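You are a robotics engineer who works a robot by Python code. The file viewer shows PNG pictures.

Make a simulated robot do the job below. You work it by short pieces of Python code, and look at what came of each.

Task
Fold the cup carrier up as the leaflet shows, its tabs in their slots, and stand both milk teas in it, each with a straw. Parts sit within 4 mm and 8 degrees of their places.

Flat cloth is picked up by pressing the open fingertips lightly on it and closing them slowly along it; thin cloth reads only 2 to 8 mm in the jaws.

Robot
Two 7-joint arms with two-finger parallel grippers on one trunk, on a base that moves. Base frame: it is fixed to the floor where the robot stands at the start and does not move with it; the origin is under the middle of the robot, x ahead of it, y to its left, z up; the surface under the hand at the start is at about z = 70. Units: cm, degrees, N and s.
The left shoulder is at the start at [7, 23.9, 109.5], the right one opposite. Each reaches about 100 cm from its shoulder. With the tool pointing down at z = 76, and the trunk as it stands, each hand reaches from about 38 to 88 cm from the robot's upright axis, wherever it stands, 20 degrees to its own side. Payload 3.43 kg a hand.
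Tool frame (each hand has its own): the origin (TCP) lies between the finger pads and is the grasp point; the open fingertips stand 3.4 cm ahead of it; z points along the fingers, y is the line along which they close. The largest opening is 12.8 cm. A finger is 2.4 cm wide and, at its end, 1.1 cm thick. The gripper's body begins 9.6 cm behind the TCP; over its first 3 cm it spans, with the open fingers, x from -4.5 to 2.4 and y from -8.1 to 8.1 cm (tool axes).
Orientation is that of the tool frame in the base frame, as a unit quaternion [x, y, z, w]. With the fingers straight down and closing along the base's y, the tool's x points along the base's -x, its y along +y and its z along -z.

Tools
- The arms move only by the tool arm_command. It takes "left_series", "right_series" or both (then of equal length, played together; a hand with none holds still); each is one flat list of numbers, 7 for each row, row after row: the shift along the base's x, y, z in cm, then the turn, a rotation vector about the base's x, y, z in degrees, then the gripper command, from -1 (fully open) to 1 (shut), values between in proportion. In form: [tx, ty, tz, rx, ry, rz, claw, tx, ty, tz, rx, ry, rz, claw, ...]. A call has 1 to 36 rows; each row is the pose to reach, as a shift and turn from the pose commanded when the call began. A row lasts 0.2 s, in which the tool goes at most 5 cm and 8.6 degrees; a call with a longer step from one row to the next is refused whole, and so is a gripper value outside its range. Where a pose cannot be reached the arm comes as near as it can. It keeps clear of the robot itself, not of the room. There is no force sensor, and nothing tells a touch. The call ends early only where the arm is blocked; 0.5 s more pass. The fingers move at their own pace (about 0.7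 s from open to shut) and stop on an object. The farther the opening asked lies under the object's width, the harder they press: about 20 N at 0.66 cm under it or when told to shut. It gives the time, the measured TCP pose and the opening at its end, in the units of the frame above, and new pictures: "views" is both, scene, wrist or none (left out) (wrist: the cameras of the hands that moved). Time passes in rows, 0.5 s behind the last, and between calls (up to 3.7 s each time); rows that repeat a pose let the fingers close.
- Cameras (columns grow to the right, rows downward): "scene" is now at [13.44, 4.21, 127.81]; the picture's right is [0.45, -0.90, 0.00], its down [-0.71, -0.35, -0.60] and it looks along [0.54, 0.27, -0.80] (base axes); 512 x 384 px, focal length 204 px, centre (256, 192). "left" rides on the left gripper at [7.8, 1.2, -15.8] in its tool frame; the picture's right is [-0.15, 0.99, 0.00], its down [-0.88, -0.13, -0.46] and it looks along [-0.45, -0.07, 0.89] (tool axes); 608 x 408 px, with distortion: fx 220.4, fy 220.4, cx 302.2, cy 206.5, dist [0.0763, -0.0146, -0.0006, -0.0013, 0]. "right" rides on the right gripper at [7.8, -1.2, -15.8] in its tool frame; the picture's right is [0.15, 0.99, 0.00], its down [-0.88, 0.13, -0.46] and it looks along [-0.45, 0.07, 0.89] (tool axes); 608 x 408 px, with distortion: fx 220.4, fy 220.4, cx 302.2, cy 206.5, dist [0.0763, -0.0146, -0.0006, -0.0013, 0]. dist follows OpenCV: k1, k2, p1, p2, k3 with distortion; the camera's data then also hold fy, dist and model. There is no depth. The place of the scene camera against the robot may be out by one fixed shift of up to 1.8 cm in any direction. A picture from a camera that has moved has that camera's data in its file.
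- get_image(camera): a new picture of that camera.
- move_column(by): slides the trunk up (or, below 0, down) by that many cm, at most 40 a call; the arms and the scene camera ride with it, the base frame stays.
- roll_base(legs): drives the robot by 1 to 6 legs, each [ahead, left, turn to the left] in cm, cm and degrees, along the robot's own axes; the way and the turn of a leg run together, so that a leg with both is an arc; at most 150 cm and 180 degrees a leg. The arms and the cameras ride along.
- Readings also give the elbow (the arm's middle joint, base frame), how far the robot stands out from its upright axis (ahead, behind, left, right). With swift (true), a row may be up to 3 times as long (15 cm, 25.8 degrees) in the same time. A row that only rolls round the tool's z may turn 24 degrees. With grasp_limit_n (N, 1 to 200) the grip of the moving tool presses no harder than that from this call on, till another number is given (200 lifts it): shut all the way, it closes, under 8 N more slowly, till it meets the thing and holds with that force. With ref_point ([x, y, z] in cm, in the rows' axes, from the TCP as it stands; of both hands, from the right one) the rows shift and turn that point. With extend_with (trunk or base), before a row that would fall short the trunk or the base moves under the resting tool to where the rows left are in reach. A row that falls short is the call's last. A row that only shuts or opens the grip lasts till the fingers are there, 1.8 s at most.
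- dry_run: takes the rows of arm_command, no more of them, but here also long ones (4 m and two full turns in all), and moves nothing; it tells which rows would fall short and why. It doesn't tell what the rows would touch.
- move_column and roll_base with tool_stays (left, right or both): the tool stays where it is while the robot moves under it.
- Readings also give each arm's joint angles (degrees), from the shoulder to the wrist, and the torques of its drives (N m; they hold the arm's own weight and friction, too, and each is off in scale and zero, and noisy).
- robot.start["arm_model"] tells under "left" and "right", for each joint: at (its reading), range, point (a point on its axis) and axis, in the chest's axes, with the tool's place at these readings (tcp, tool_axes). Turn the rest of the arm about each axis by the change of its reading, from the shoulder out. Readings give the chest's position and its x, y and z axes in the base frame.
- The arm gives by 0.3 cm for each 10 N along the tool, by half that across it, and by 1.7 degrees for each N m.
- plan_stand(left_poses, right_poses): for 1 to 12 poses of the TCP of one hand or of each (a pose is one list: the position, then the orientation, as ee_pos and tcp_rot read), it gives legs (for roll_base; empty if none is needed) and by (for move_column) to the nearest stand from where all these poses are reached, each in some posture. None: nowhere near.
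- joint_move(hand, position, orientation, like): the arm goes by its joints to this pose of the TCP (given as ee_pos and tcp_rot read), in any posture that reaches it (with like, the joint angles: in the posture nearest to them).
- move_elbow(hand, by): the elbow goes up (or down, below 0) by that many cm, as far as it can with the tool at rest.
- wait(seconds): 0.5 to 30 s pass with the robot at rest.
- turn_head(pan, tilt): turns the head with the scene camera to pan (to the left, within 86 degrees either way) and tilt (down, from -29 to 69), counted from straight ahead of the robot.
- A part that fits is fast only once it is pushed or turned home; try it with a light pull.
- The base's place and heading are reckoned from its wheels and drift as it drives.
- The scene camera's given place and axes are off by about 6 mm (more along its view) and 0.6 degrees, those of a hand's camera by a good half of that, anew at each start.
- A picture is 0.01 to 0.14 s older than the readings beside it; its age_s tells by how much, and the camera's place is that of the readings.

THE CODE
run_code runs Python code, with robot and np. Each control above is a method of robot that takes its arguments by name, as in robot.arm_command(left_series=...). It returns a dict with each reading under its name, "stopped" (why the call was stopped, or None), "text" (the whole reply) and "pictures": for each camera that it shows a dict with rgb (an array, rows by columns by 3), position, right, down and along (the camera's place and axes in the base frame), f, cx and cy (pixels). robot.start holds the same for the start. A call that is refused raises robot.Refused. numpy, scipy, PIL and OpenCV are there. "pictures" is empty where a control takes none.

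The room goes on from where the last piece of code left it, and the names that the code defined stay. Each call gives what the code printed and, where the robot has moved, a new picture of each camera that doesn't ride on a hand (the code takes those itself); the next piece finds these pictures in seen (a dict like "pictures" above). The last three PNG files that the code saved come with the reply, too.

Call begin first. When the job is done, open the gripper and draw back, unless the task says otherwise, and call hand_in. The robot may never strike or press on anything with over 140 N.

Request:
begin()

```text
The code runs in /workdir/runs/start0.
clock: 0.0
left_ee_pos: [47.91, 53.3, 104.8]
left_tcp_rot: [0.0, 1.0, 0.0, -0.001]
left_finger_gap: 12.81
left_joint angles: [106.2, 76.3, -78.6, 102.5, 100.2, -115.3, 28.8]
left_joint torques: [14.18, -6.79, 8.0, -1.12, 0.0, -0.09, 0.04]
left_elbow: [19.55, 64.92, 113.87]
right_ee_pos: [52.23, 1.69, 106.51]
right_tcp_rot: [0.0, 1.0, -0.001, -0.001]
right_finger_gap: 12.8
right_joint angles: [97.8, 11.2, -66.8, 98.1, -78.2, 113.0, -89.1]
right_joint torques: [29.78, 0.22, 11.22, -2.56, 0.24, -0.03, -0.37]
right_elbow: [49.05, -29.11, 116.67]
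trunk travel left (down, up): [-57.5, 36.5]
robot x, y, heading: [-0.3, 0.11, -0.1]
stands out: [58.7, 29.9, 72.2, 36.1]
chest position: [0.42, 0.31, 109.38]
chest axes: [[1.0, 0.0, -0.0037], [0.0, 1.0, -0.002], [0.0037, 0.002, 1.0]]
head pan, tilt: [26.4, 52.6]
at 0 s; pictures: scene
```

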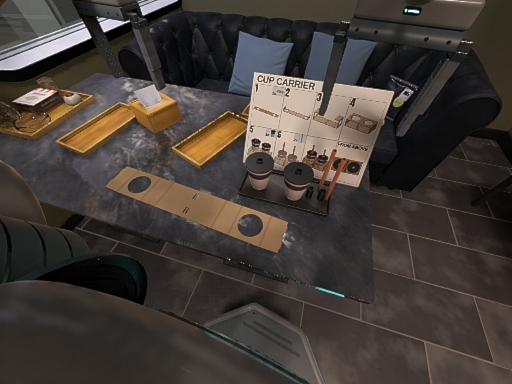

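```python
from PIL import Image
import json
print(robot.start.keys())
print(robot.start['arm_model'])
def save(p,name,scale=1,crop=None):
    im=Image.fromarray(p['rgb'])
    if crop: im=im.crop(crop)
    if scale!=1: im=im.resize((int(im.width*scale),int(im.height*scale)),Image.LANCZOS)
    im.save(name)
for c in ['left','right']:
    r=robot.get_image(camera=c)
    p=r['pictures'][c]
    print({k:v for k,v in p.items() if k!='rgb'})
    save(p,c+'.png',2)
p=robot.start['pictures']['scene']
print({k:v for k,v in p.items() if k!='rgb'})
save(p,'scene.png',3)
```

```text
dict_keys(['stopped', 'text', 'clock', 'left_ee_pos', 'left_tcp_rot', 'left_finger_gap', 'left_joint angles', 'left_joint torques', 'left_elbow', 'right_ee_pos', 'right_tcp_rot', 'right_finger_gap', 'right_joint angles', 'right_joint torques', 'right_elbow', 'trunk travel left (down, up)', 'robot x, y, heading', 'stands out', 'chest position', 'chest axes', 'head pan, tilt', 'pictures', 'arm_model'])
{'left': {'at': [106.17, 76.35, -78.64, 102.48, 100.22, -115.34, 28.8], 'range': [[-66.0, 170.0], [-23.0, 147.0], [-147.0, 147.0], [2.0, 144.0], [-164.0, 164.0], [-115.0, 115.0], [-172.0, 172.0]], 'point': [[6.59, 16.11, 0.09], [6.59, 23.72, 0.11], [9.51, 36.21, 0.99], [19.1, 64.59, 4.54], [28.93, 62.82, 9.73], [46.99, 52.82, 19.61], [47.02, 52.84, 14.11]], 'axis': [[0.0, -1.0, -0.002], [-0.2821, -0.0019, 0.9594], [-0.2264, -0.9716, -0.0685], [0.4602, -0.0447, -0.8867], [-0.7892, 0.4368, -0.4316], [-0.4818, -0.8762, -0.0058], [-0.0063, -0.0031, 1.0]], 'slides': [False, False, False, False, False, False, False], 'tcp': [47.14, 52.89, -3.99], 'tool_axes': [[-1.0, 0.0001, -0.0063], [0.0001, 1.0, 0.0031], [0.0063, 0.0031, -1.0]]}, 'right': {'at': [97.78, 11.16, -66.78, 98.12, -78.25, 113.03, -89.09], 'range': [[-66.0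, 170.0], [-23.0, 147.0], [-147.0, 147.0], [2.0, 144.0], [-164.0, 164.0], [-115.0, 115.0], [-172.0, 172.0]], 'point': [[6.6, -16.55, 0.03], [6.6, -24.16, 0.01], [19.08, -26.65, 1.76], [48.61, -29.53, 7.2], [51.62, -19.84, 12.07], [51.23, 1.2, 21.08], [51.27, 1.22, 15.58]], 'axis': [[0.0, -1.0, -0.002], [0.1391, 0.002, -0.9903], [0.9716, -0.1938, 0.1361], [-0.2034, -0.3886, 0.8987], [-0.0171, 0.9191, 0.3936], [-0.9999, -0.0159, -0.0065], [0.0064, 0.0027, -1.0]], 'slides': [False, False, False, False, False, False, False], 'tcp': [51.38, 1.26, -2.52], 'tool_axes': [[-1.0, -0.0001, -0.0064], [-0.0001, 1.0, 0.0027], [0.0064, 0.0027, -1.0]]}}
{'position': array([ 40.07,  54.55, 120.6 ]), 'right': array([ 0.1465,  0.9892, -0.0011]), 'down': array([ 0.8809, -0.1299,  0.4551]), 'along': array([ 0.45  , -0.0677, -0.8905]), 'f': 220.4, 'cx': 302.2, 'cy': 206.5, 'fy': 220.4, 'dist': array([ 0.0763, -0.0146, -0.0006, -0.0013,  0.    ]), 'model': 'radial', 'age_s': 0.084}
{'position': array([ 44.57,   0.54, 122.34]), 'right': array([-1.450e-01,  9.894e-01, -4.000e-04]), 'down': array([0.8813, 0.1294, 0.4547]), 'along': array([ 0.4499,  0.0656, -0.8906]), 'f': 220.4, 'cx': 302.2, 'cy': 206.5, 'fy': 220.4, 'dist': array([ 0.0763, -0.0146, -0.0006, -0.0013,  0.    ]), 'model': 'radial', 'age_s': 0.089}
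{'position': array([ 13.44,   4.21, 127.81]), 'right': array([ 4.453e-01, -8.954e-01,  1.000e-04]), 'down': array([-0.7137, -0.355 , -0.6038]), 'along': array([ 0.5407,  0.2688, -0.7971]), 'f': 204.1, 'cx': 256.0, 'cy': 192.0, 'age_s': 0.114}
at 0 s; pictures: left.png, right.png, scene.png
```

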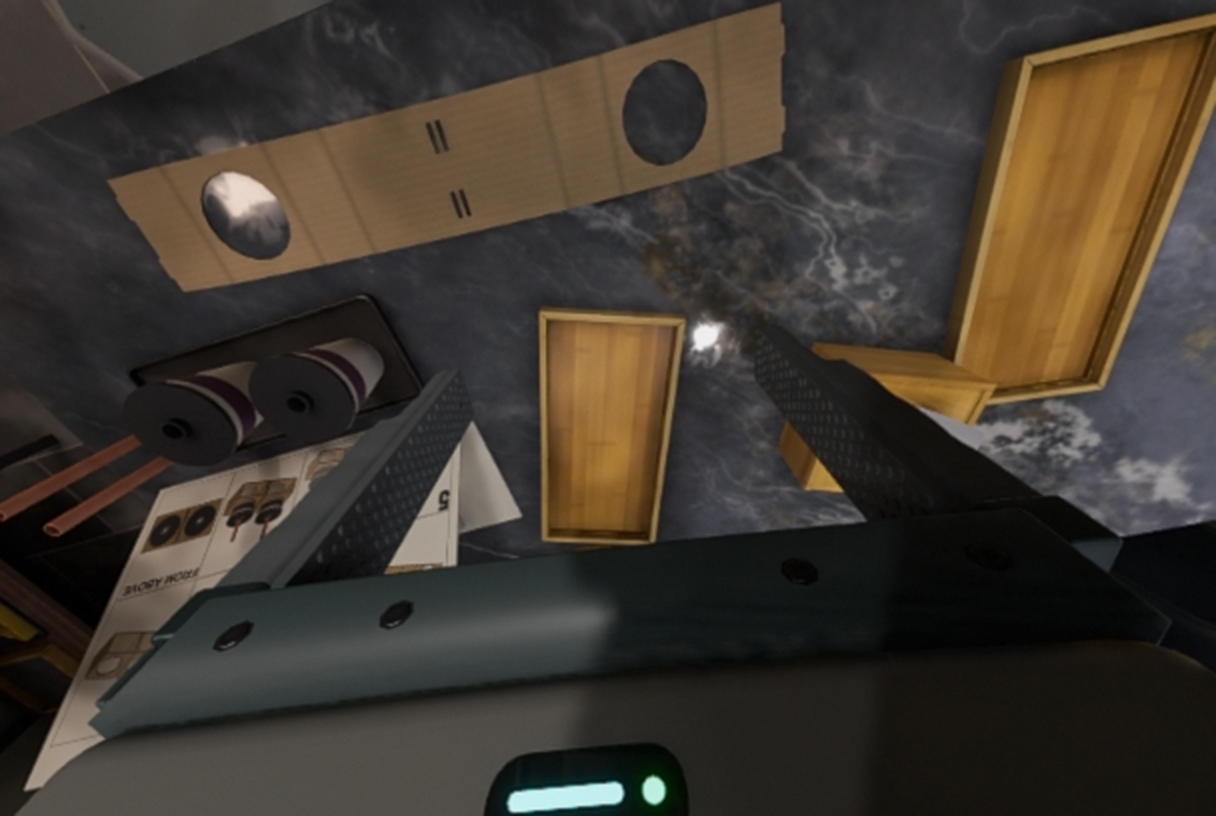

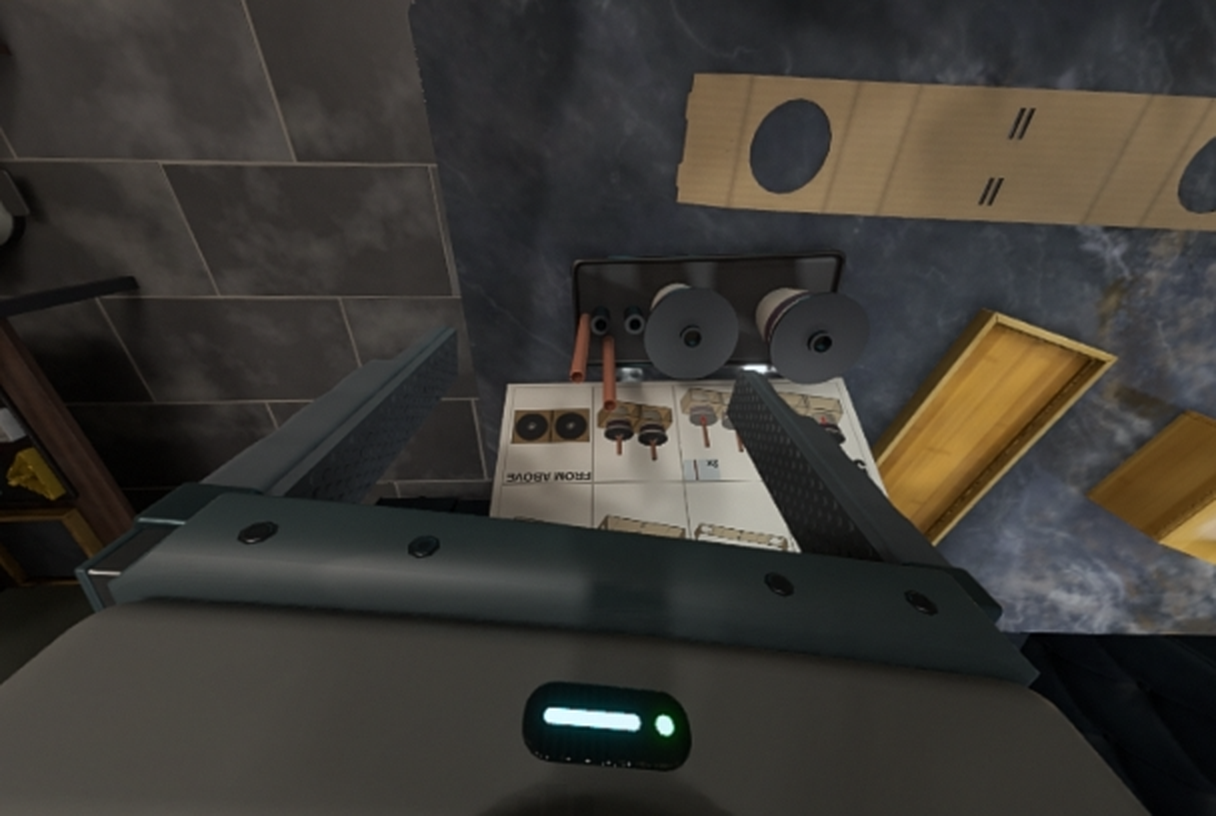

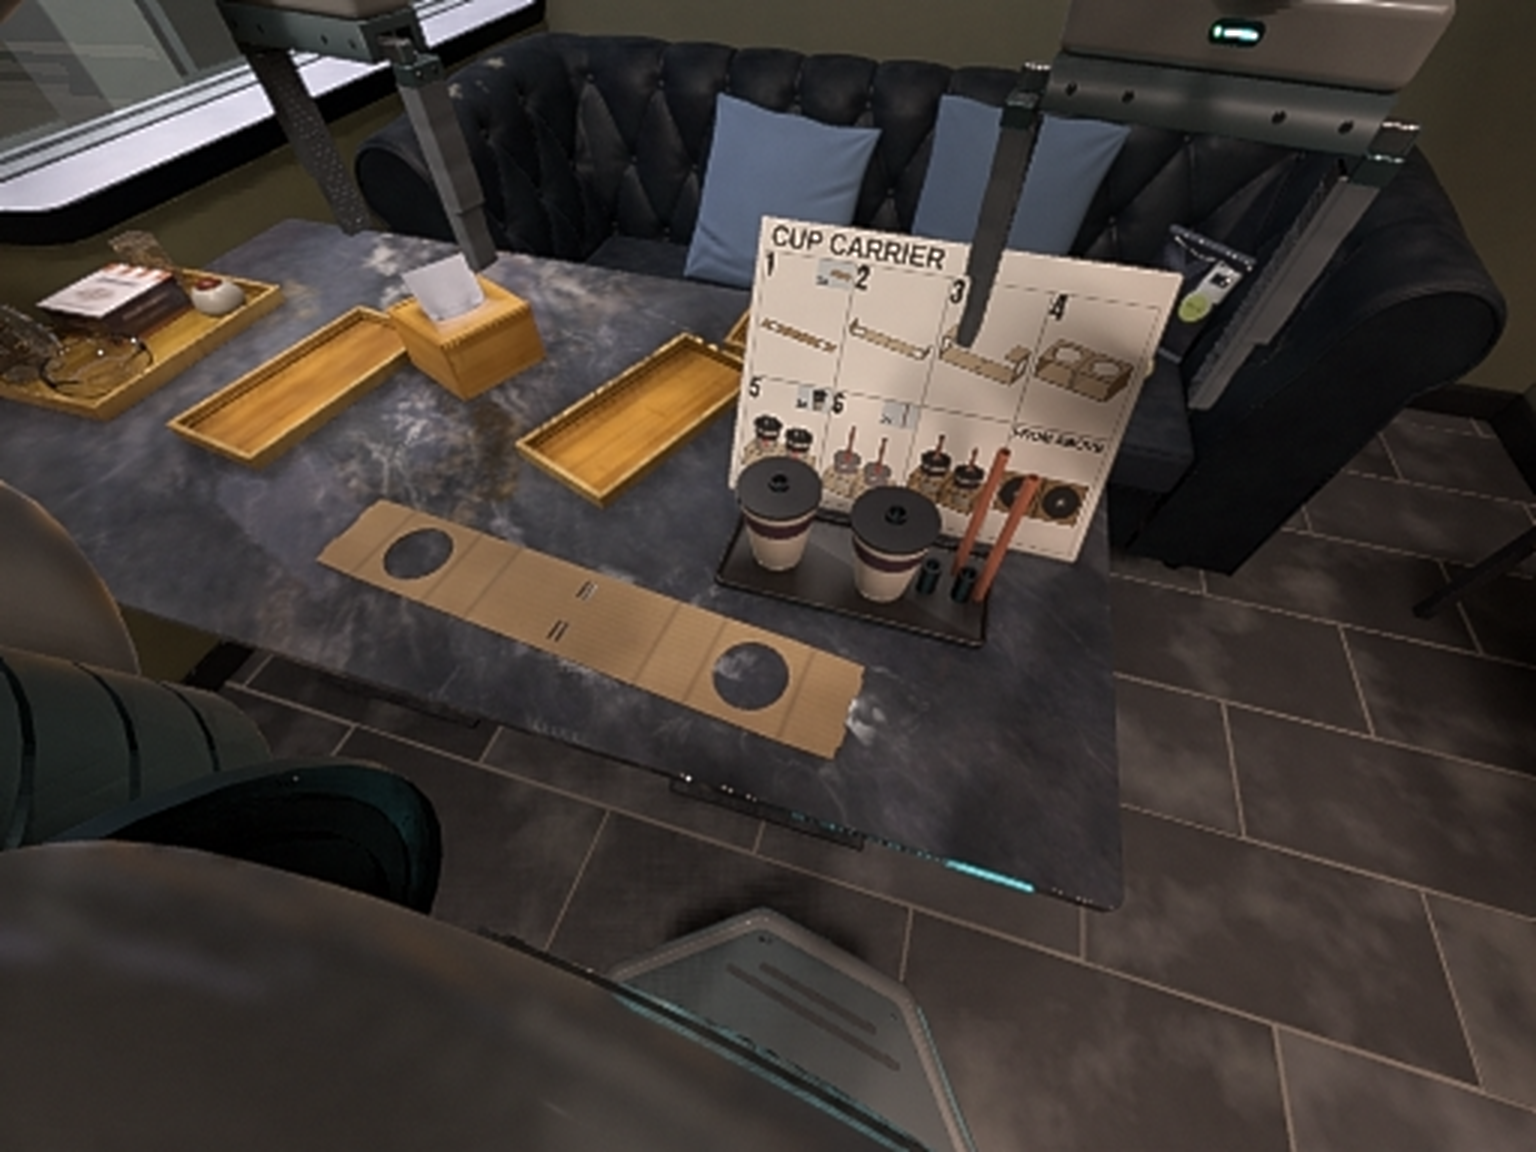

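```python
import cv2
from scipy.spatial.transform import Rotation as Rot, Slerp
np.set_printoptions(precision=2,suppress=True,linewidth=160)
def cam_R(p):
    return np.array([p['right'],p['down'],p['along']],float)
def Kof(p):
    return np.array([[p['f'],0,p['cx']],[0,p.get('fy',p['f']),p['cy']],[0,0,1.]])
def ray(p,u,v):
    d=p.get('dist',None)
    if d is not None:
        xy=cv2.undistortPointsIter(np.array([[[u,v]]],float),Kof(p),np.array(d,float),None,None,(cv2.TERM_CRITERIA_COUNT|cv2.TERM_CRITERIA_EPS,50,1e-9))[0,0]
    else: xy=np.array([(u-p['cx'])/p['f'],(v-p['cy'])/p['f']])
    r=cam_R(p).T@np.array([xy[0],xy[1],1.]); return r/np.linalg.norm(r)
def onz(p,u,v,z):
    r=ray(p,u,v); o=np.array(p['position'],float); return o+r*(z-o[2])/r[2]
def proj(p,X):
    X=np.atleast_2d(np.array(X,float)); c=(X-p['position'])@cam_R(p).T
    d=p.get('dist',None)
    uv,_=cv2.projectPoints(c,np.zeros(3),np.zeros(3),Kof(p),np.zeros(5) if d is None else np.array(d,float))
    return uv[:,0,:]
def tri(obs):
    A=np.zeros((3,3));b=np.zeros(3)
    for p,u,v in obs:
        r=ray(p,u,v);M=np.eye(3)-np.outer(r,r);A+=M;b+=M@p['position']
    X=np.linalg.solve(A,b)
    return X,[np.round(np.linalg.norm(np.cross(X-p['position'],ray(p,u,v))),2) for p,u,v in obs]
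pL0=robot.get_image(camera='left')['pictures']['left']
pR0=robot.get_image(camera='right')['pictures']['right']
pS0=robot.start['pictures']['scene']
for name,l,r,s in [('cornerRnear',(109,181),(695,74),(834,758)),('cornerRfar',(186,292),(678,202),(864,667)),('slot near',(436,136),(1022,123),(557,630)),('slot far',(460,203),(990,191),(585,590)),('lidL',(299,402),(820,341),(780,482)),('lidR',(175,429),(691,336),(897,514)),('strawtop1',(2,518),(577,377),(1031,479)),('strawtop2',(52,529),(609,404),(1004,452))]:
    print(name,tri([(pL0,l[0]/2,l[1]/2),(pR0,r[0]/2,r[1]/2)]),tri([(pL0,l[0]/2,l[1]/2),(pR0,r[0]/2,r[1]/2),(pS0,s[0]/3,s[1]/3)]))
print('leaflet', tri([(pR0,508/2,384/2),(pS0,1076/3,561/3),(pL0,160/2,490/2)]))
print(onz(pS0,762/3,217/3,95),onz(pS0,1181/3,274/3,95),onz(pS0,762/3,217/3,100),onz(pS0,1181/3,274/3,100))
```

```text
cornerRnear (array([34.42,  7.61, 70.06]), [np.float64(0.33), np.float64(0.33)]) (array([34.79,  7.92, 70.86]), [np.float64(0.69), np.float64(0.42), np.float64(0.59)])
cornerRfar (array([44.87,  8.43, 70.12]), [np.float64(0.26), np.float64(0.26)]) (array([45.09,  8.79, 70.98]), [np.float64(0.62), np.float64(0.46), np.float64(0.64)])
slot near (array([34.37, 39.25, 69.97]), [np.float64(0.29), np.float64(0.29)]) (array([34.62, 39.55, 71.13]), [np.float64(0.39), np.float64(0.95), np.float64(0.92)])
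slot far (array([40.03, 39.66, 69.78]), [np.float64(0.26), np.float64(0.26)]) (array([40.21, 39.97, 71.11]), [np.float64(0.43), np.float64(1.04), np.float64(1.03)])
lidL (array([54.65, 22.73, 81.22]), [np.float64(0.11), np.float64(0.11)]) (array([54.72, 23.13, 82.3 ]), [np.float64(0.61), np.float64(0.85), np.float64(1.09)])
lidR (array([55.72, 10.49, 81.48]), [np.float64(0.15), np.float64(0.15)]) (array([55.79, 10.91, 82.47]), [np.float64(0.68), np.float64(0.63), np.float64(0.93)])
strawtop1 (array([58.7 ,  0.31, 88.56]), [np.float64(0.04), np.float64(0.04)]) (array([58.68,  0.74, 89.35]), [np.float64(0.48), np.float64(0.54), np.float64(0.74)])
strawtop2 (array([60.59,  3.28, 88.59]), [np.float64(0.11), np.float64(0.11)]) (array([60.57,  3.71, 89.53]), [np.float64(0.7), np.float64(0.55), np.float64(0.96)])
leaflet (array([68.07, -7.93, 71.91]), [np.float64(0.33), np.float64(0.9), np.float64(0.74)])
[84.14 40.18 95.  ] [91.85 -6.31 95.  ] [ 73.37  34.7  100.  ] [ 79.9   -4.71 100.  ]
at 0 s; pictures: none, as the robot has not moved
```

```python
ST={'r':robot.start}
CMD={}
for h in ['left','right']:
    CMD[h]=dict(p=np.array(robot.start[h+'_ee_pos'],float),R=Rot.from_quat(robot.start[h+'_tcp_rot']),g=-1.0)
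RD=Rot.from_quat([0,1,0,0])
def rv(x,y,z): return Rot.from_rotvec(np.radians([x,y,z]))
def meas(h,r=None):
    r=r or ST['r']; return np.array(r[h+'_ee_pos'],float),Rot.from_quat(r[h+'_tcp_rot'])
def sync(h):
    p,R=meas(h);CMD[h]['p']=p;CMD[h]['R']=R
def rep(r,hs=('left','right')):
    ST['r']=r
    for h in hs:
        p,R=meas(h,r)
        print(h,'pos',p,'err',p-CMD[h]['p'],'roterr',np.degrees((R*CMD[h]['R'].inv()).as_rotvec()),'gap',r[h+'_finger_gap'],'q',np.round(r[h+'_joint angles']).astype(int))
    if r.get('stopped'): print('STOPPED',r['stopped'])
def gap2g(w): return float(np.clip(1-2*w/12.8,-1,1))
def interp(h,wps,step=3.0,astep=6.0,start=None):
    # wps: list of (p,R,g[,n])
    s=start or CMD[h]; p0,R0,g0=s['p'],s['R'],s['g']; out=[]
    for w in wps:
        p=p0 if w[0] is None else np.array(w[0],float); R=R0 if w[1] is None else w[1]; g=g0 if w[2] is None else w[2]
        d=(R*R0.inv()).as_rotvec()
        n=max(1,int(np.ceil(np.linalg.norm(p-p0)/step)),int(np.ceil(np.degrees(np.linalg.norm(d))/astep)))
        if len(w)>3: n=max(n,w[3])
        for i in range(1,n+1):
            t=i/n; out.append((p0+(p-p0)*t,Rot.from_rotvec(d*t)*R0,g0+(g-g0)*t))
        p0,R0,g0=p,R,g
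    return out
def rows(h,poses):
    s=CMD[h];o=[]
    for p,R,g in poses:
        o+=list(p-s['p'])+list(np.degrees((R*s['R'].inv()).as_rotvec()))+[g]
    return [float(x) for x in o]
def play(L=None,R=None,quiet=False,**kw):
    d={}
    if L: d['left']=list(L)
    if R: d['right']=list(R)
    n=max(len(v) for v in d.values())
    for h in d: d[h]+= [d[h][-1]]*(n-len(d[h]))
    i=0
    while i<n:
        k=min(36,n-i)
        # keep total turn under 170 deg per call
        for h in d:
            for j in range(k):
                if np.degrees((d[h][i+j][1]*CMD[h]['R'].inv()).magnitude())>165: k=min(k,j);break
        a={h+'_series':rows(h,d[h][i:i+k]) for h in d}
        r=robot.arm_command(**a,**kw); ST['r']=r
        for h in d:
            p,Rr,g=d[h][i+k-1]; CMD[h]=dict(p=np.array(p),R=Rr,g=g)
        i+=k
        if r.get('stopped'):
            print(r['text'])
            rep(r,d.keys())
            for h in d: sync(h)
            return r
    if not quiet: rep(r,d.keys())
    return r
def go(h,p=None,R=None,g=None,n=1,step=3.0,astep=6.0,**kw):
    w=interp(h,[(p,R,g,n)],step,astep)
    return play(L=w,**kw) if h=='left' else play(R=w,**kw)
def path(h,wps,step=3.0,astep=6.0,**kw):
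    w=interp(h,wps,step,astep)
    return play(L=w,**kw) if h=='left' else play(R=w,**kw)
def dry(h,wps):
    w=interp(h,wps,1000,170)
    r=robot.dry_run(**{h+'_series':rows(h,w)}); print(r['text']); return r
def pic(c):
    r=robot.get_image(camera=c); return r['pictures'][c]
def save(p,name,scale=1,crop=None,rot=False):
    im=Image.fromarray(p['rgb'])
    if crop: im=im.crop(crop)
    if scale!=1: im=im.resize((int(im.width*scale),int(im.height*scale)),Image.BICUBIC)
    if rot: im=im.rotate(180)
    im.save(name)
dry('right',[((60,12,101),rv(0,-40,0)*RD,None)])
r=go('right',(60,12,101),rv(0,-40,0)*RD)
print(r['text'])
p1=pic('right'); save(p1,'a.png',2.5,rot=True)
```

```text
every row is in reach
right pos [ 59.85  11.87 101.07] err [-0.15 -0.13  0.07] roterr [-0.12 -0.13  0.32] gap 12.8 q [ 106    2  -92  105 -114   93  -78]
clock: 2.9
left_ee_pos: [47.91, 53.33, 104.8]
left_tcp_rot: [0.0, 1.0, -0.001, -0.001]
left_finger_gap: 12.81
left_joint angles: [106.0, 76.4, -78.7, 102.5, 100.2, -115.2, 28.8]
left_joint torques: [14.16, -6.34, 7.84, -1.02, 0.0, -0.09, 0.02]
left_elbow: [19.68, 64.64, 114.14]
right_ee_pos: [59.85, 11.87, 101.07]
right_tcp_rot: [-0.003, 0.939, 0.0, 0.343]
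right_finger_gap: 12.8
right_joint angles: [106.3, 1.8, -91.8, 104.8, -113.9, 93.4, -77.5]
right_joint torques: [28.47, 2.17, 11.86, -4.3, -0.46, 0.18, -0.18]
right_elbow: [48.01, -22.13, 121.54]
right joints allow a turn about the tool's z of: [260.0, -100.0]
trunk travel left (down, up): [-57.5, 36.5]
robot x, y, heading: [-0.3, 0.11, -0.1]
stands out: [63.1, 29.9, 72.3, 30.2]
chest position: [0.45, 0.23, 109.61]
chest axes: [[1.0, 0.0, -0.0036], [0.0, 1.0, -0.0024], [0.0036, 0.0024, 1.0]]
head pan, tilt: [26.4, 52.6]
at 3 s; pictures: scene, a.png
```

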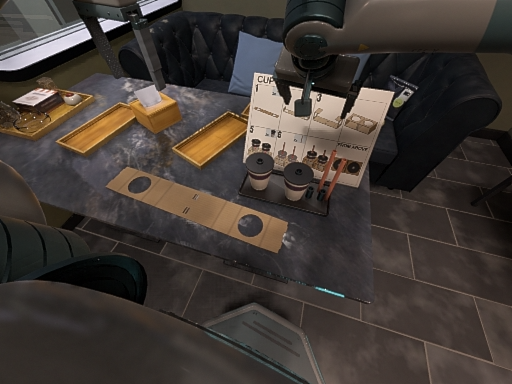

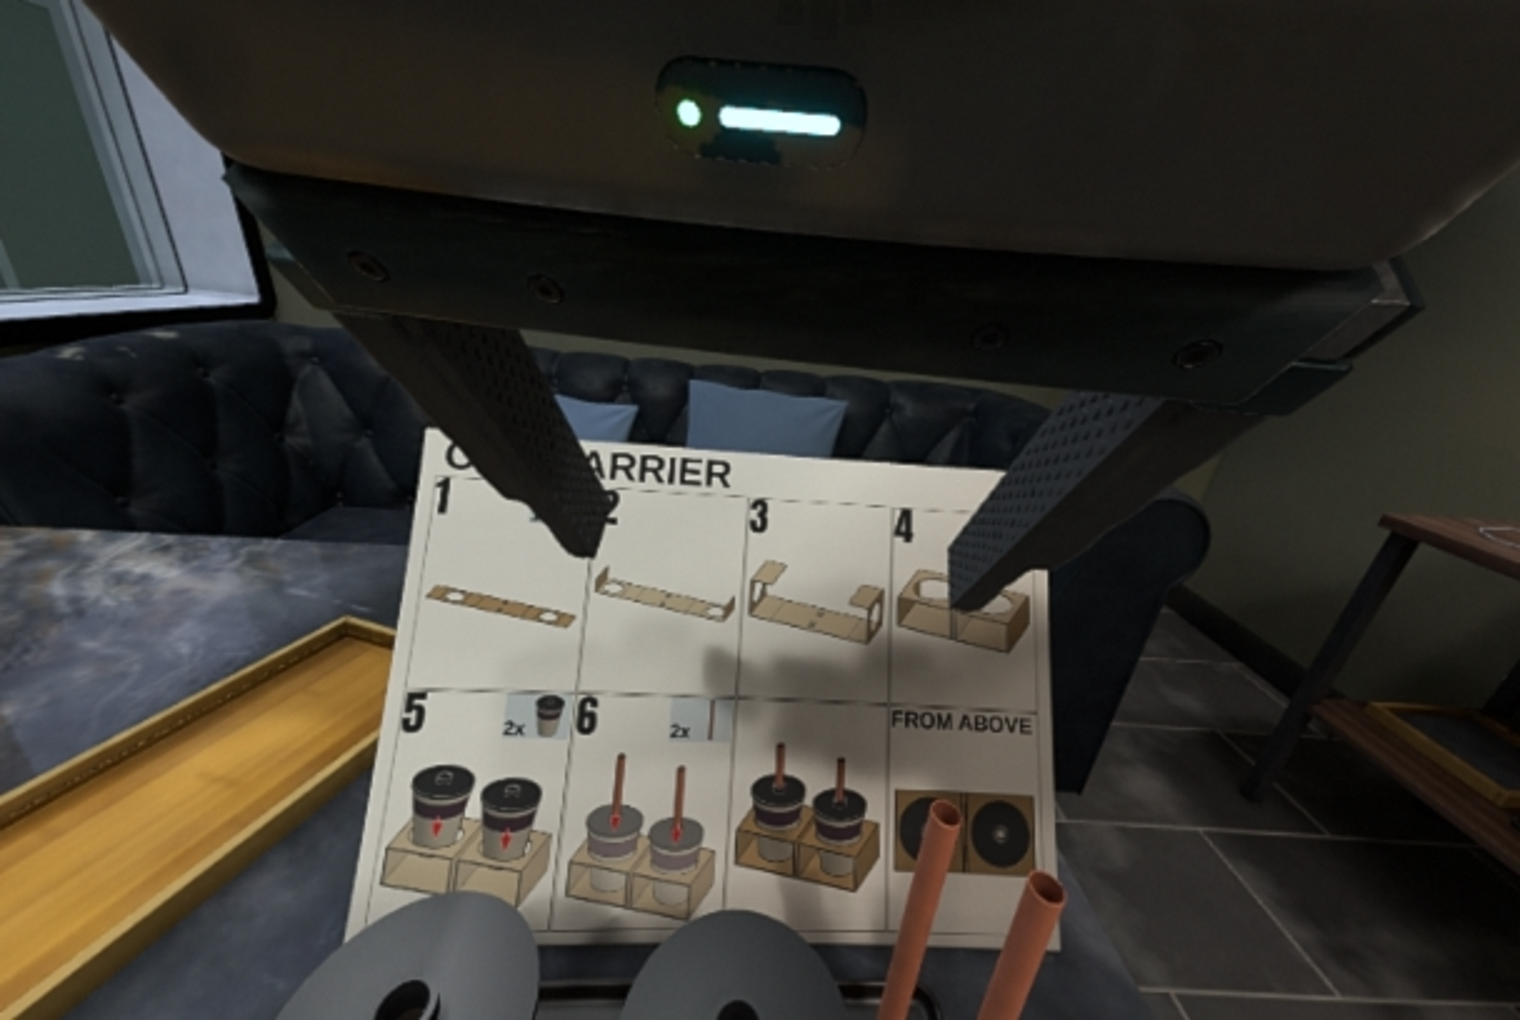

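```python
def ur(u,v,s=2.5): return (608-u/s-0.5,408-v/s-0.5)
print(tri([(p1,*ur(426,428)),(pS0,762/3,217/3)]))
print(tri([(p1,*ur(1060,948)),(pR0,508/2,384/2)]))
print(tri([(p1,*ur(345,943)),(pR0,843/2,377/2)]))
```

```text
(array([83.89, 40.46, 94.4 ]), [np.float64(0.7), np.float64(0.7)])
(array([67.98, -8.18, 71.55]), [np.float64(0.03), np.float64(0.03)])
(array([60.57, 31.27, 73.31]), [np.float64(0.01), np.float64(0.01)])
at 3 s; pictures: none, as the robot has not moved
```

```python
r=go('right',(72,6,104),rv(0,-35,0)*RD)
p2=pic('right'); save(p2,'a.png',2.5,rot=True)
```

```text
right pos [ 71.75   5.8  104.05] err [-0.25 -0.2   0.05] roterr [-0.11 -0.17 -0.03] gap 12.8 q [ 106    8  -91   87 -109   86 -100]
at 4 s; pictures: scene, a.png
```

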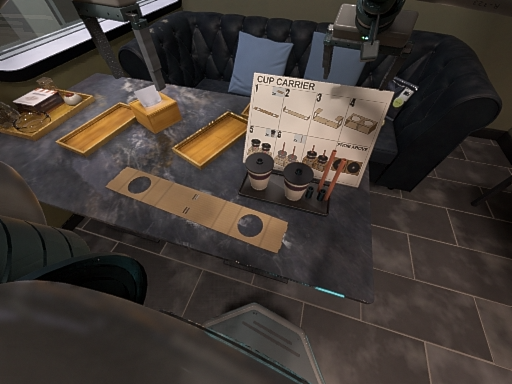

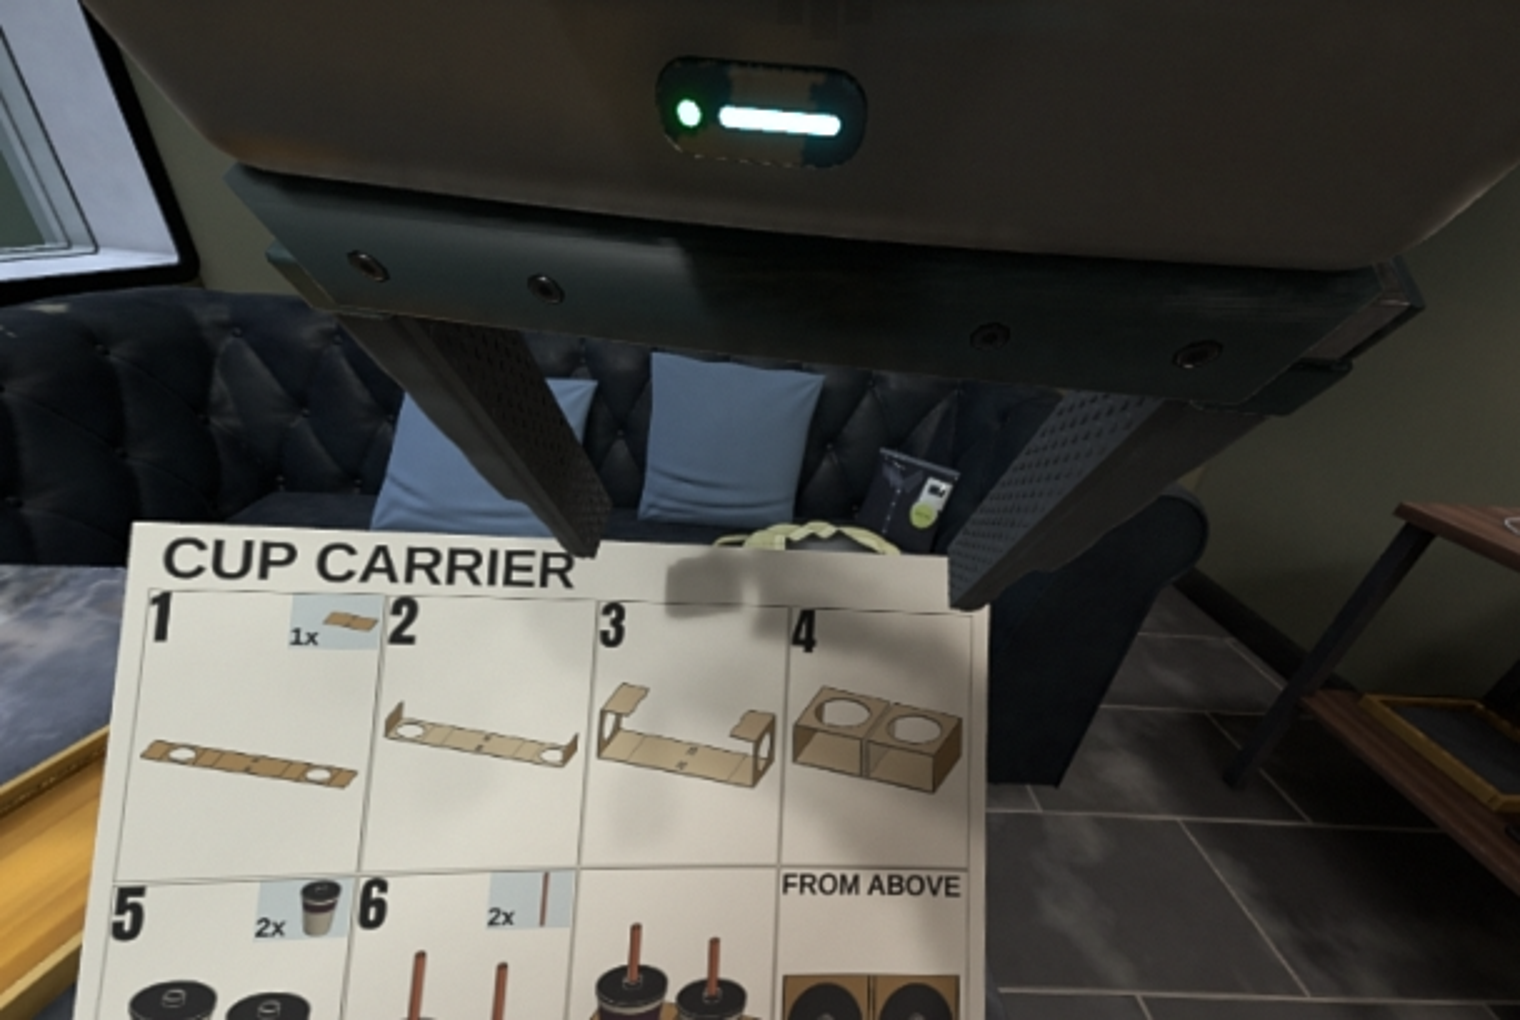

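```python
print(tri([(p1,*ur(426,428)),(p2,*ur(133,522))]))
save(p2,'a.png',6,crop=(205,75,465,175),rot=True)
save(p1,'b.png',6,crop=(180,30,470,135),rot=True)
r=path('right',[((52,12,104),RD,None),((40,16,92),RD,None)])
p3=pic('right'); save(p3,'c.png',2.5,rot=True)
```

```text
(array([76.4 , 35.33, 96.47]), [np.float64(0.05), np.float64(0.05)])
right pos [39.85 15.93 92.05] err [-0.15 -0.07  0.05] roterr [ 0.11 -0.23 -0.23] gap 12.8 q [100  -5 -89 107 -81  87 -68]
at 7 s; pictures: scene, a.png, b.png, c.png
```

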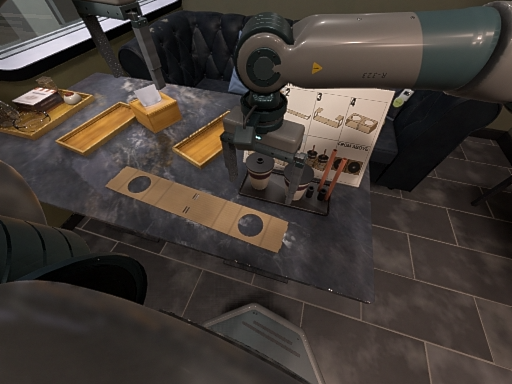

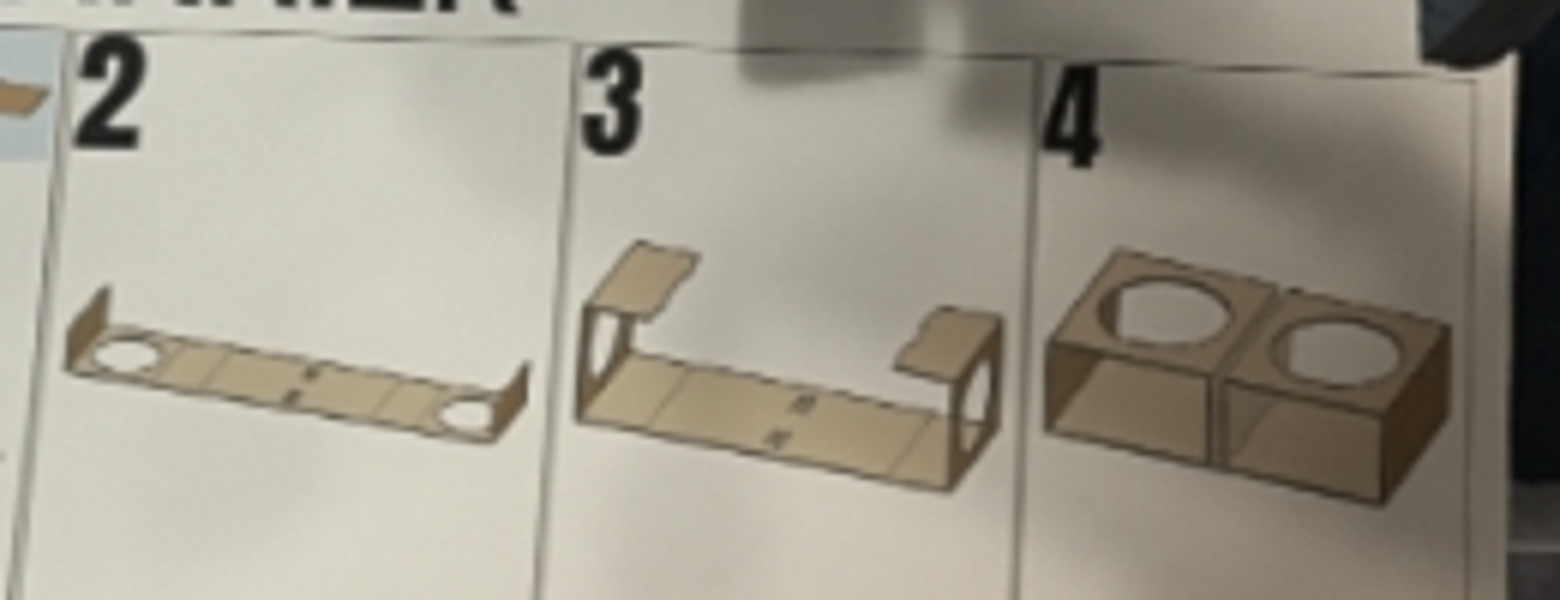

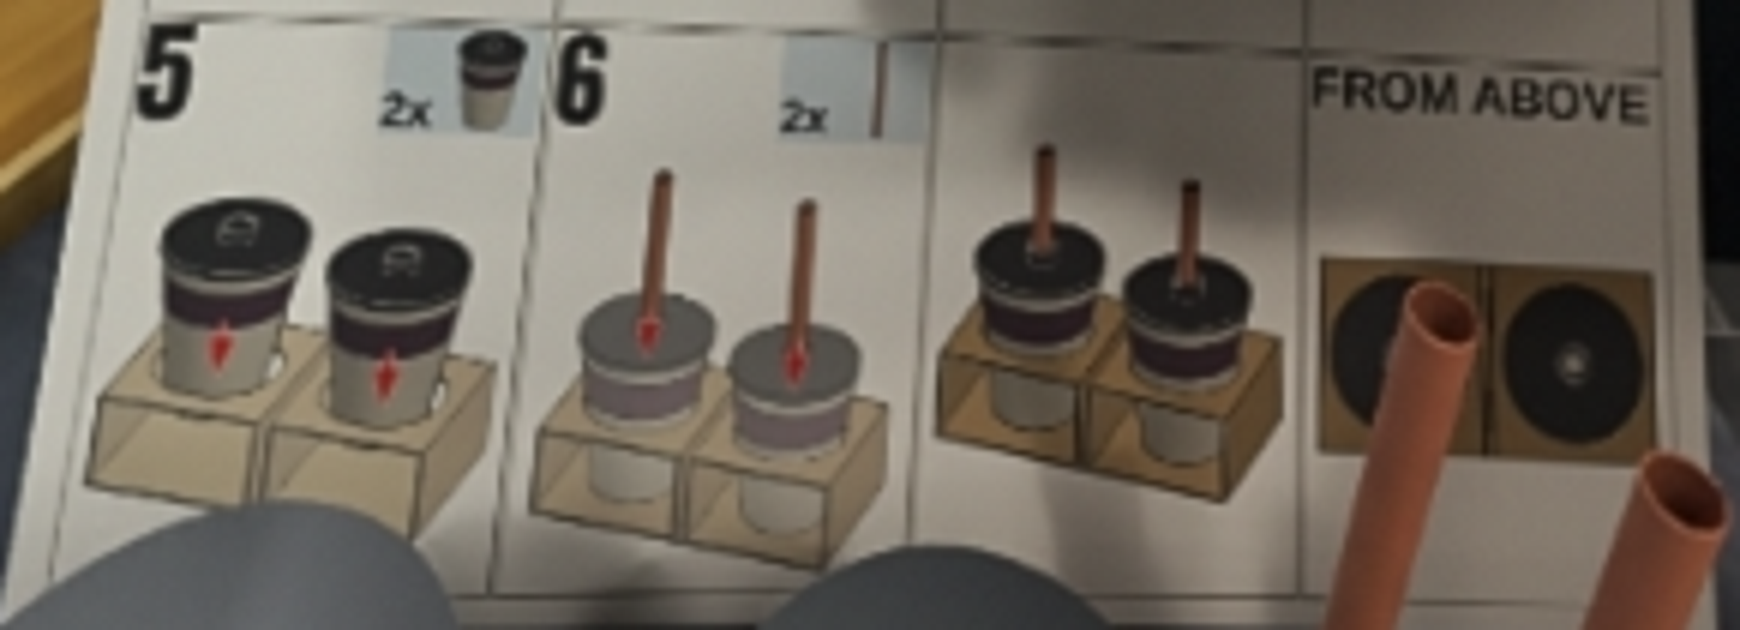

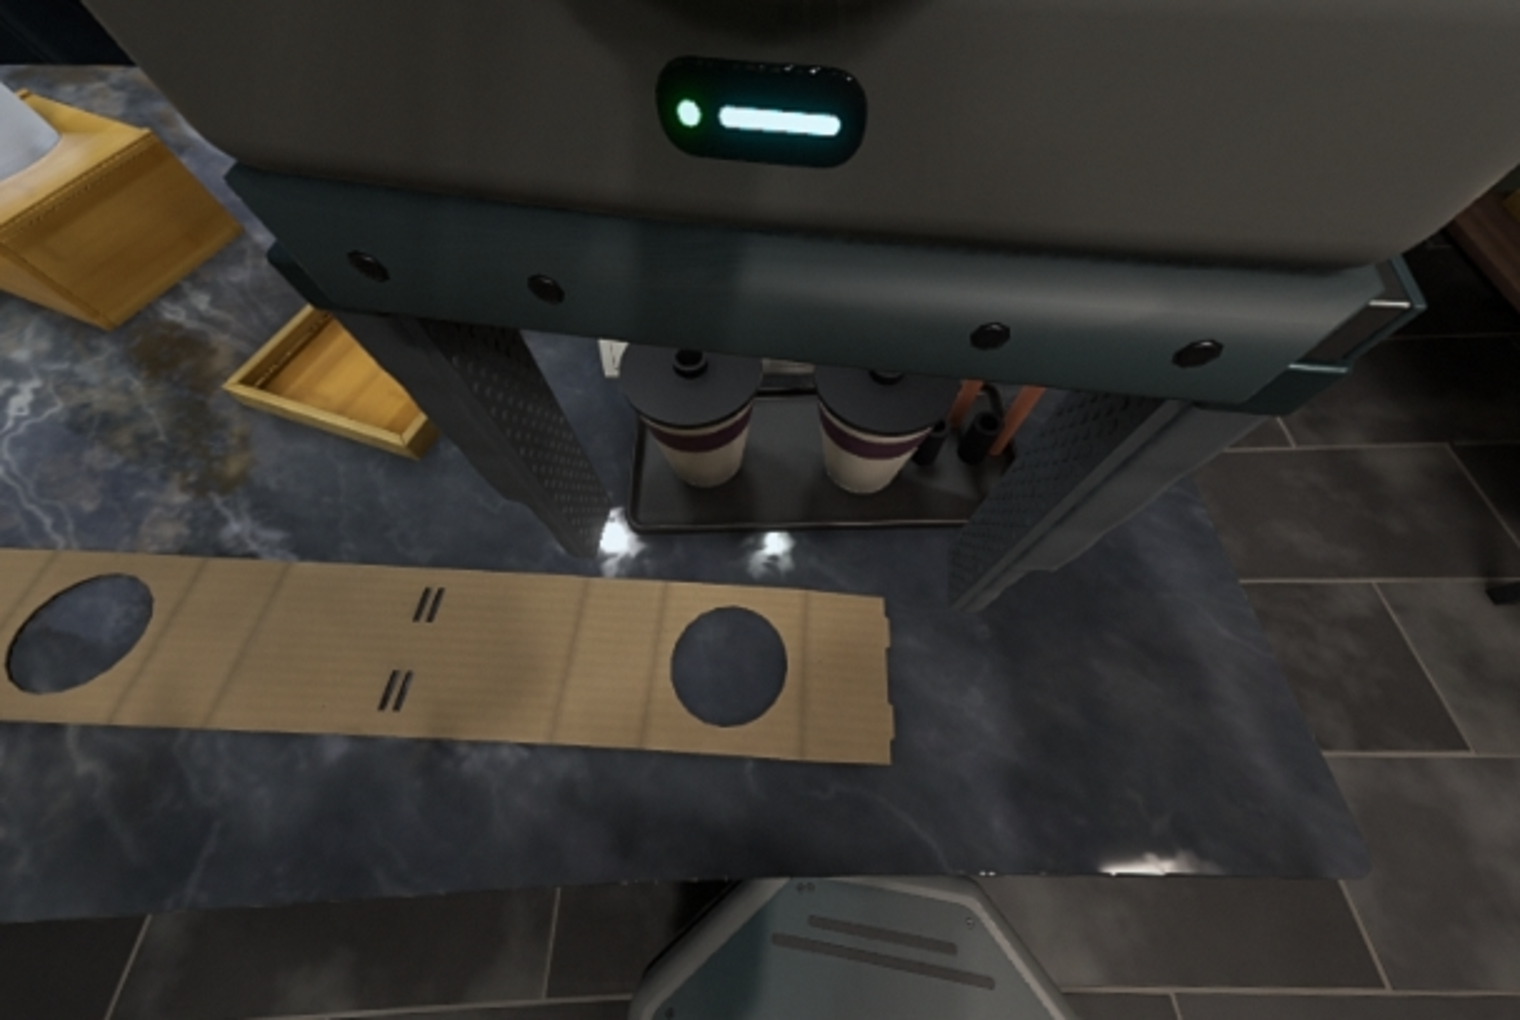

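```python
from PIL import ImageDraw
def ortho(p,x0,x1,y0,y1,z,res=20,name=None,grid=1,frame=None):
    # image: up=+x, right=-y
    H=int((x1-x0)*res);W=int((y1-y0)*res)
    xs=x1-(np.arange(H)+.5)/res; ys=y1-(np.arange(W)+.5)/res
    X=np.stack(np.broadcast_arrays(xs[:,None],ys[None,:],z),-1).reshape(-1,3).astype(float)
    if frame is not None: X=frame(X)
    uv=proj(p,X).reshape(H,W,2).astype(np.float32)
    im=cv2.remap(p['rgb'],uv[...,0]-0.0,uv[...,1]-0.0,cv2.INTER_CUBIC)
    I=Image.fromarray(im);d=ImageDraw.Draw(I)
    if grid:
        for x in np.arange(np.ceil(x0),x1,grid):
            r=(x1-x)*res; d.line([(0,r),(12,r)],fill=(255,255,0)); d.text((14,r-5),'%g'%x,fill=(255,255,0))
        for y in np.arange(np.ceil(y0),y1,grid):
            c=(y1-y)*res; d.line([(c,0),(c,12)],fill=(255,255,0)); d.text((c-5,14),'%g'%y,fill=(255,255,0))
    if name: I.save(name)
    return I
r=go('right',(42,16,80),rv(0,10,0)*RD)
p4=pic('right'); save(p4,'a.png',2.5,rot=True)
ortho(p4,22,50,2,44,70.1,35,'b.png')
print(tri([(p3,*ur(891,764)),(pR0,695/2,74/2)]))
```

```text
right pos [41.74 15.82 80.09] err [-0.26 -0.18  0.09] roterr [ 0.1   0.1  -0.12] gap 12.8 q [ 88  -4 -96  98 -84  82 -79]
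(array([34.79,  7.51, 70.55]), [np.float64(0.08), np.float64(0.08)])
at 9 s; pictures: scene, a.png, b.png
```

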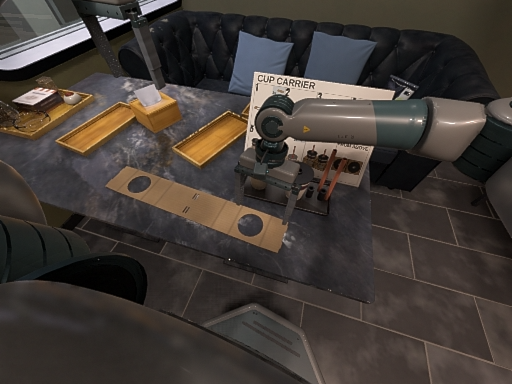

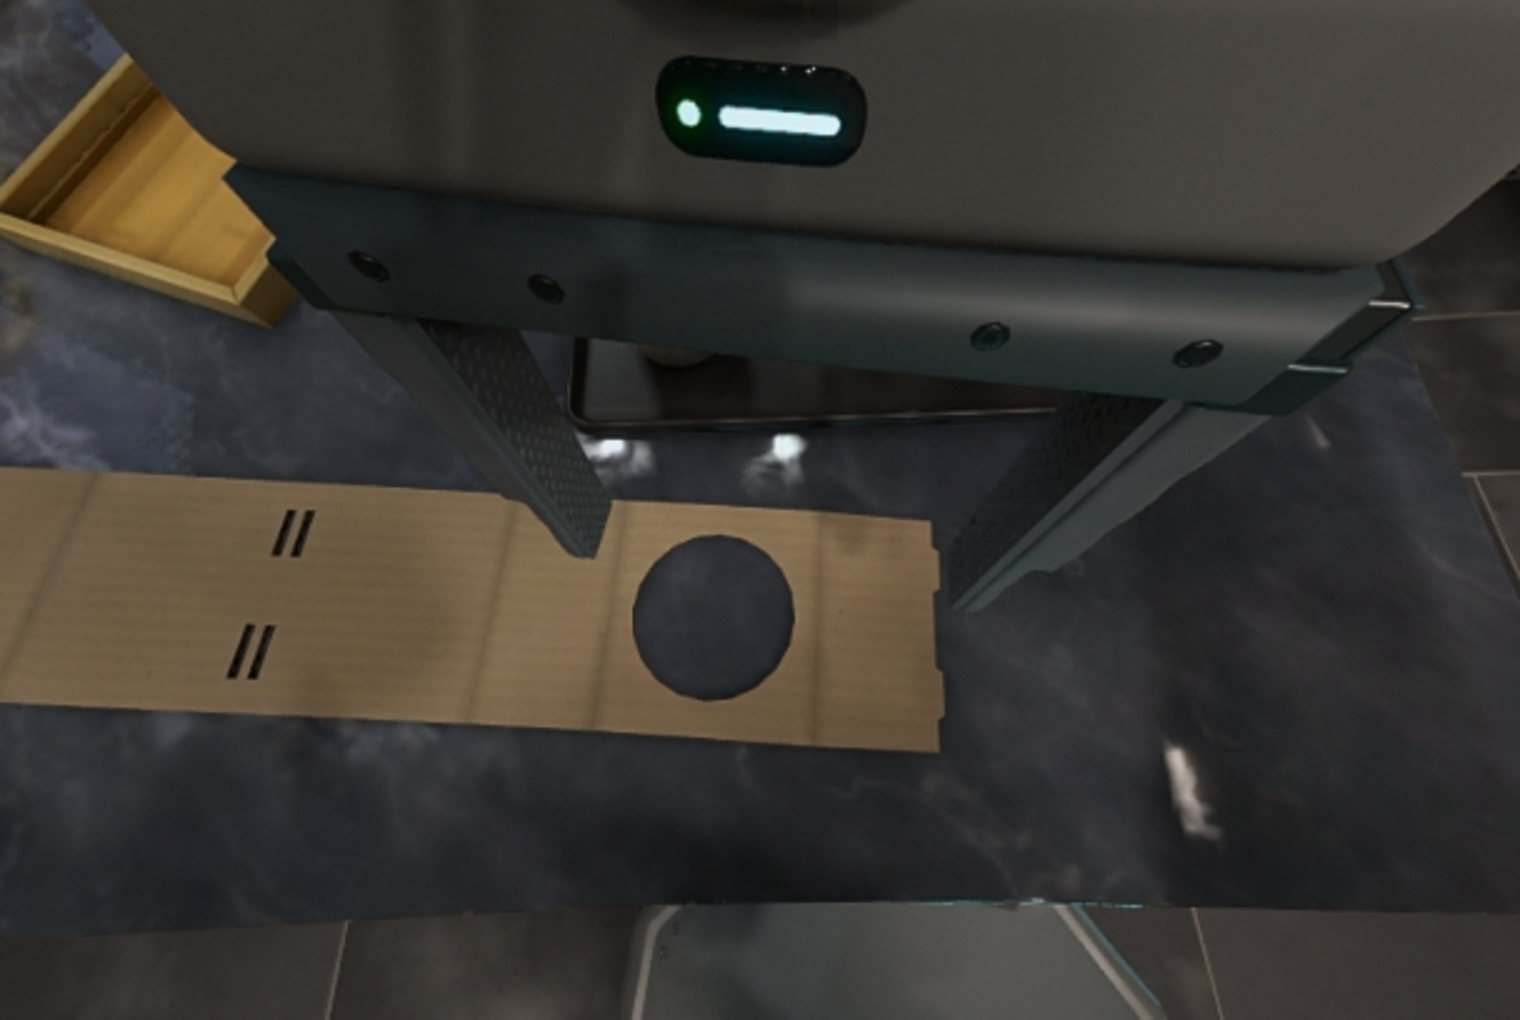

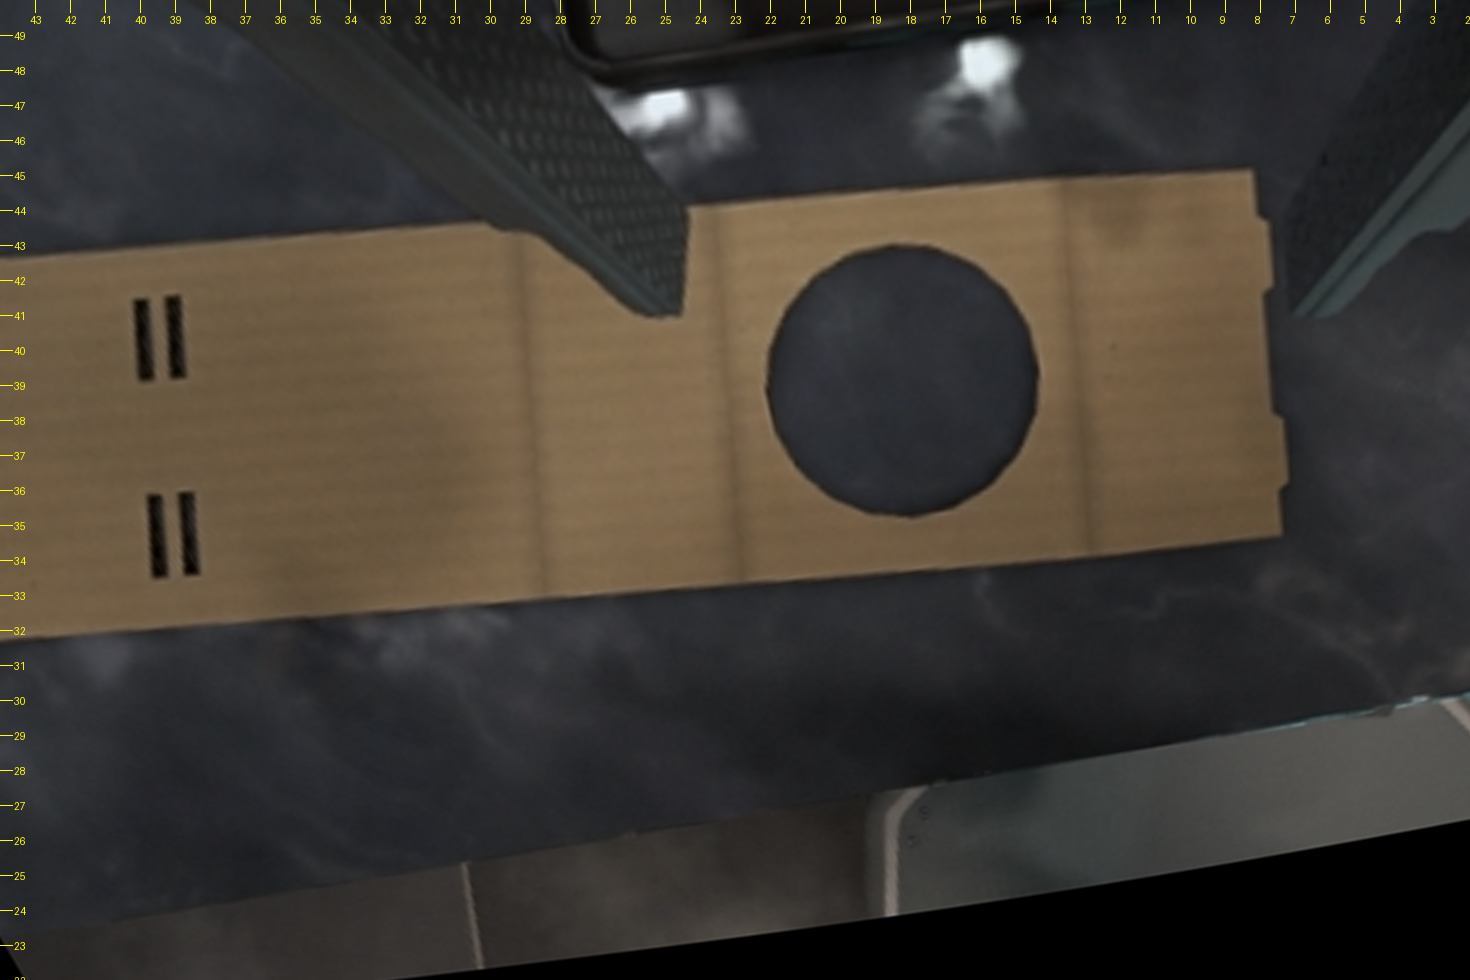

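```python
r=go('right',(44,0,106),RD)
r=robot.turn_head(pan=85,tilt=55); save(r['pictures']['scene'],'a.png',2)
r=robot.turn_head(pan=-85,tilt=55); save(r['pictures']['scene'],'b.png',2)
r=robot.turn_head(pan=85,tilt=20); save(r['pictures']['scene'],'c.png',2)
r=robot.turn_head(pan=0,tilt=55)
```

```text
right pos [ 43.82  -0.12 106.05] err [-0.18 -0.12  0.05] roterr [ 0.23 -0.23 -0.11] gap 12.8 q [110  18 -79 114 -66  97 -80]
at 21 s; pictures: scene, a.png, b.png, c.png
```

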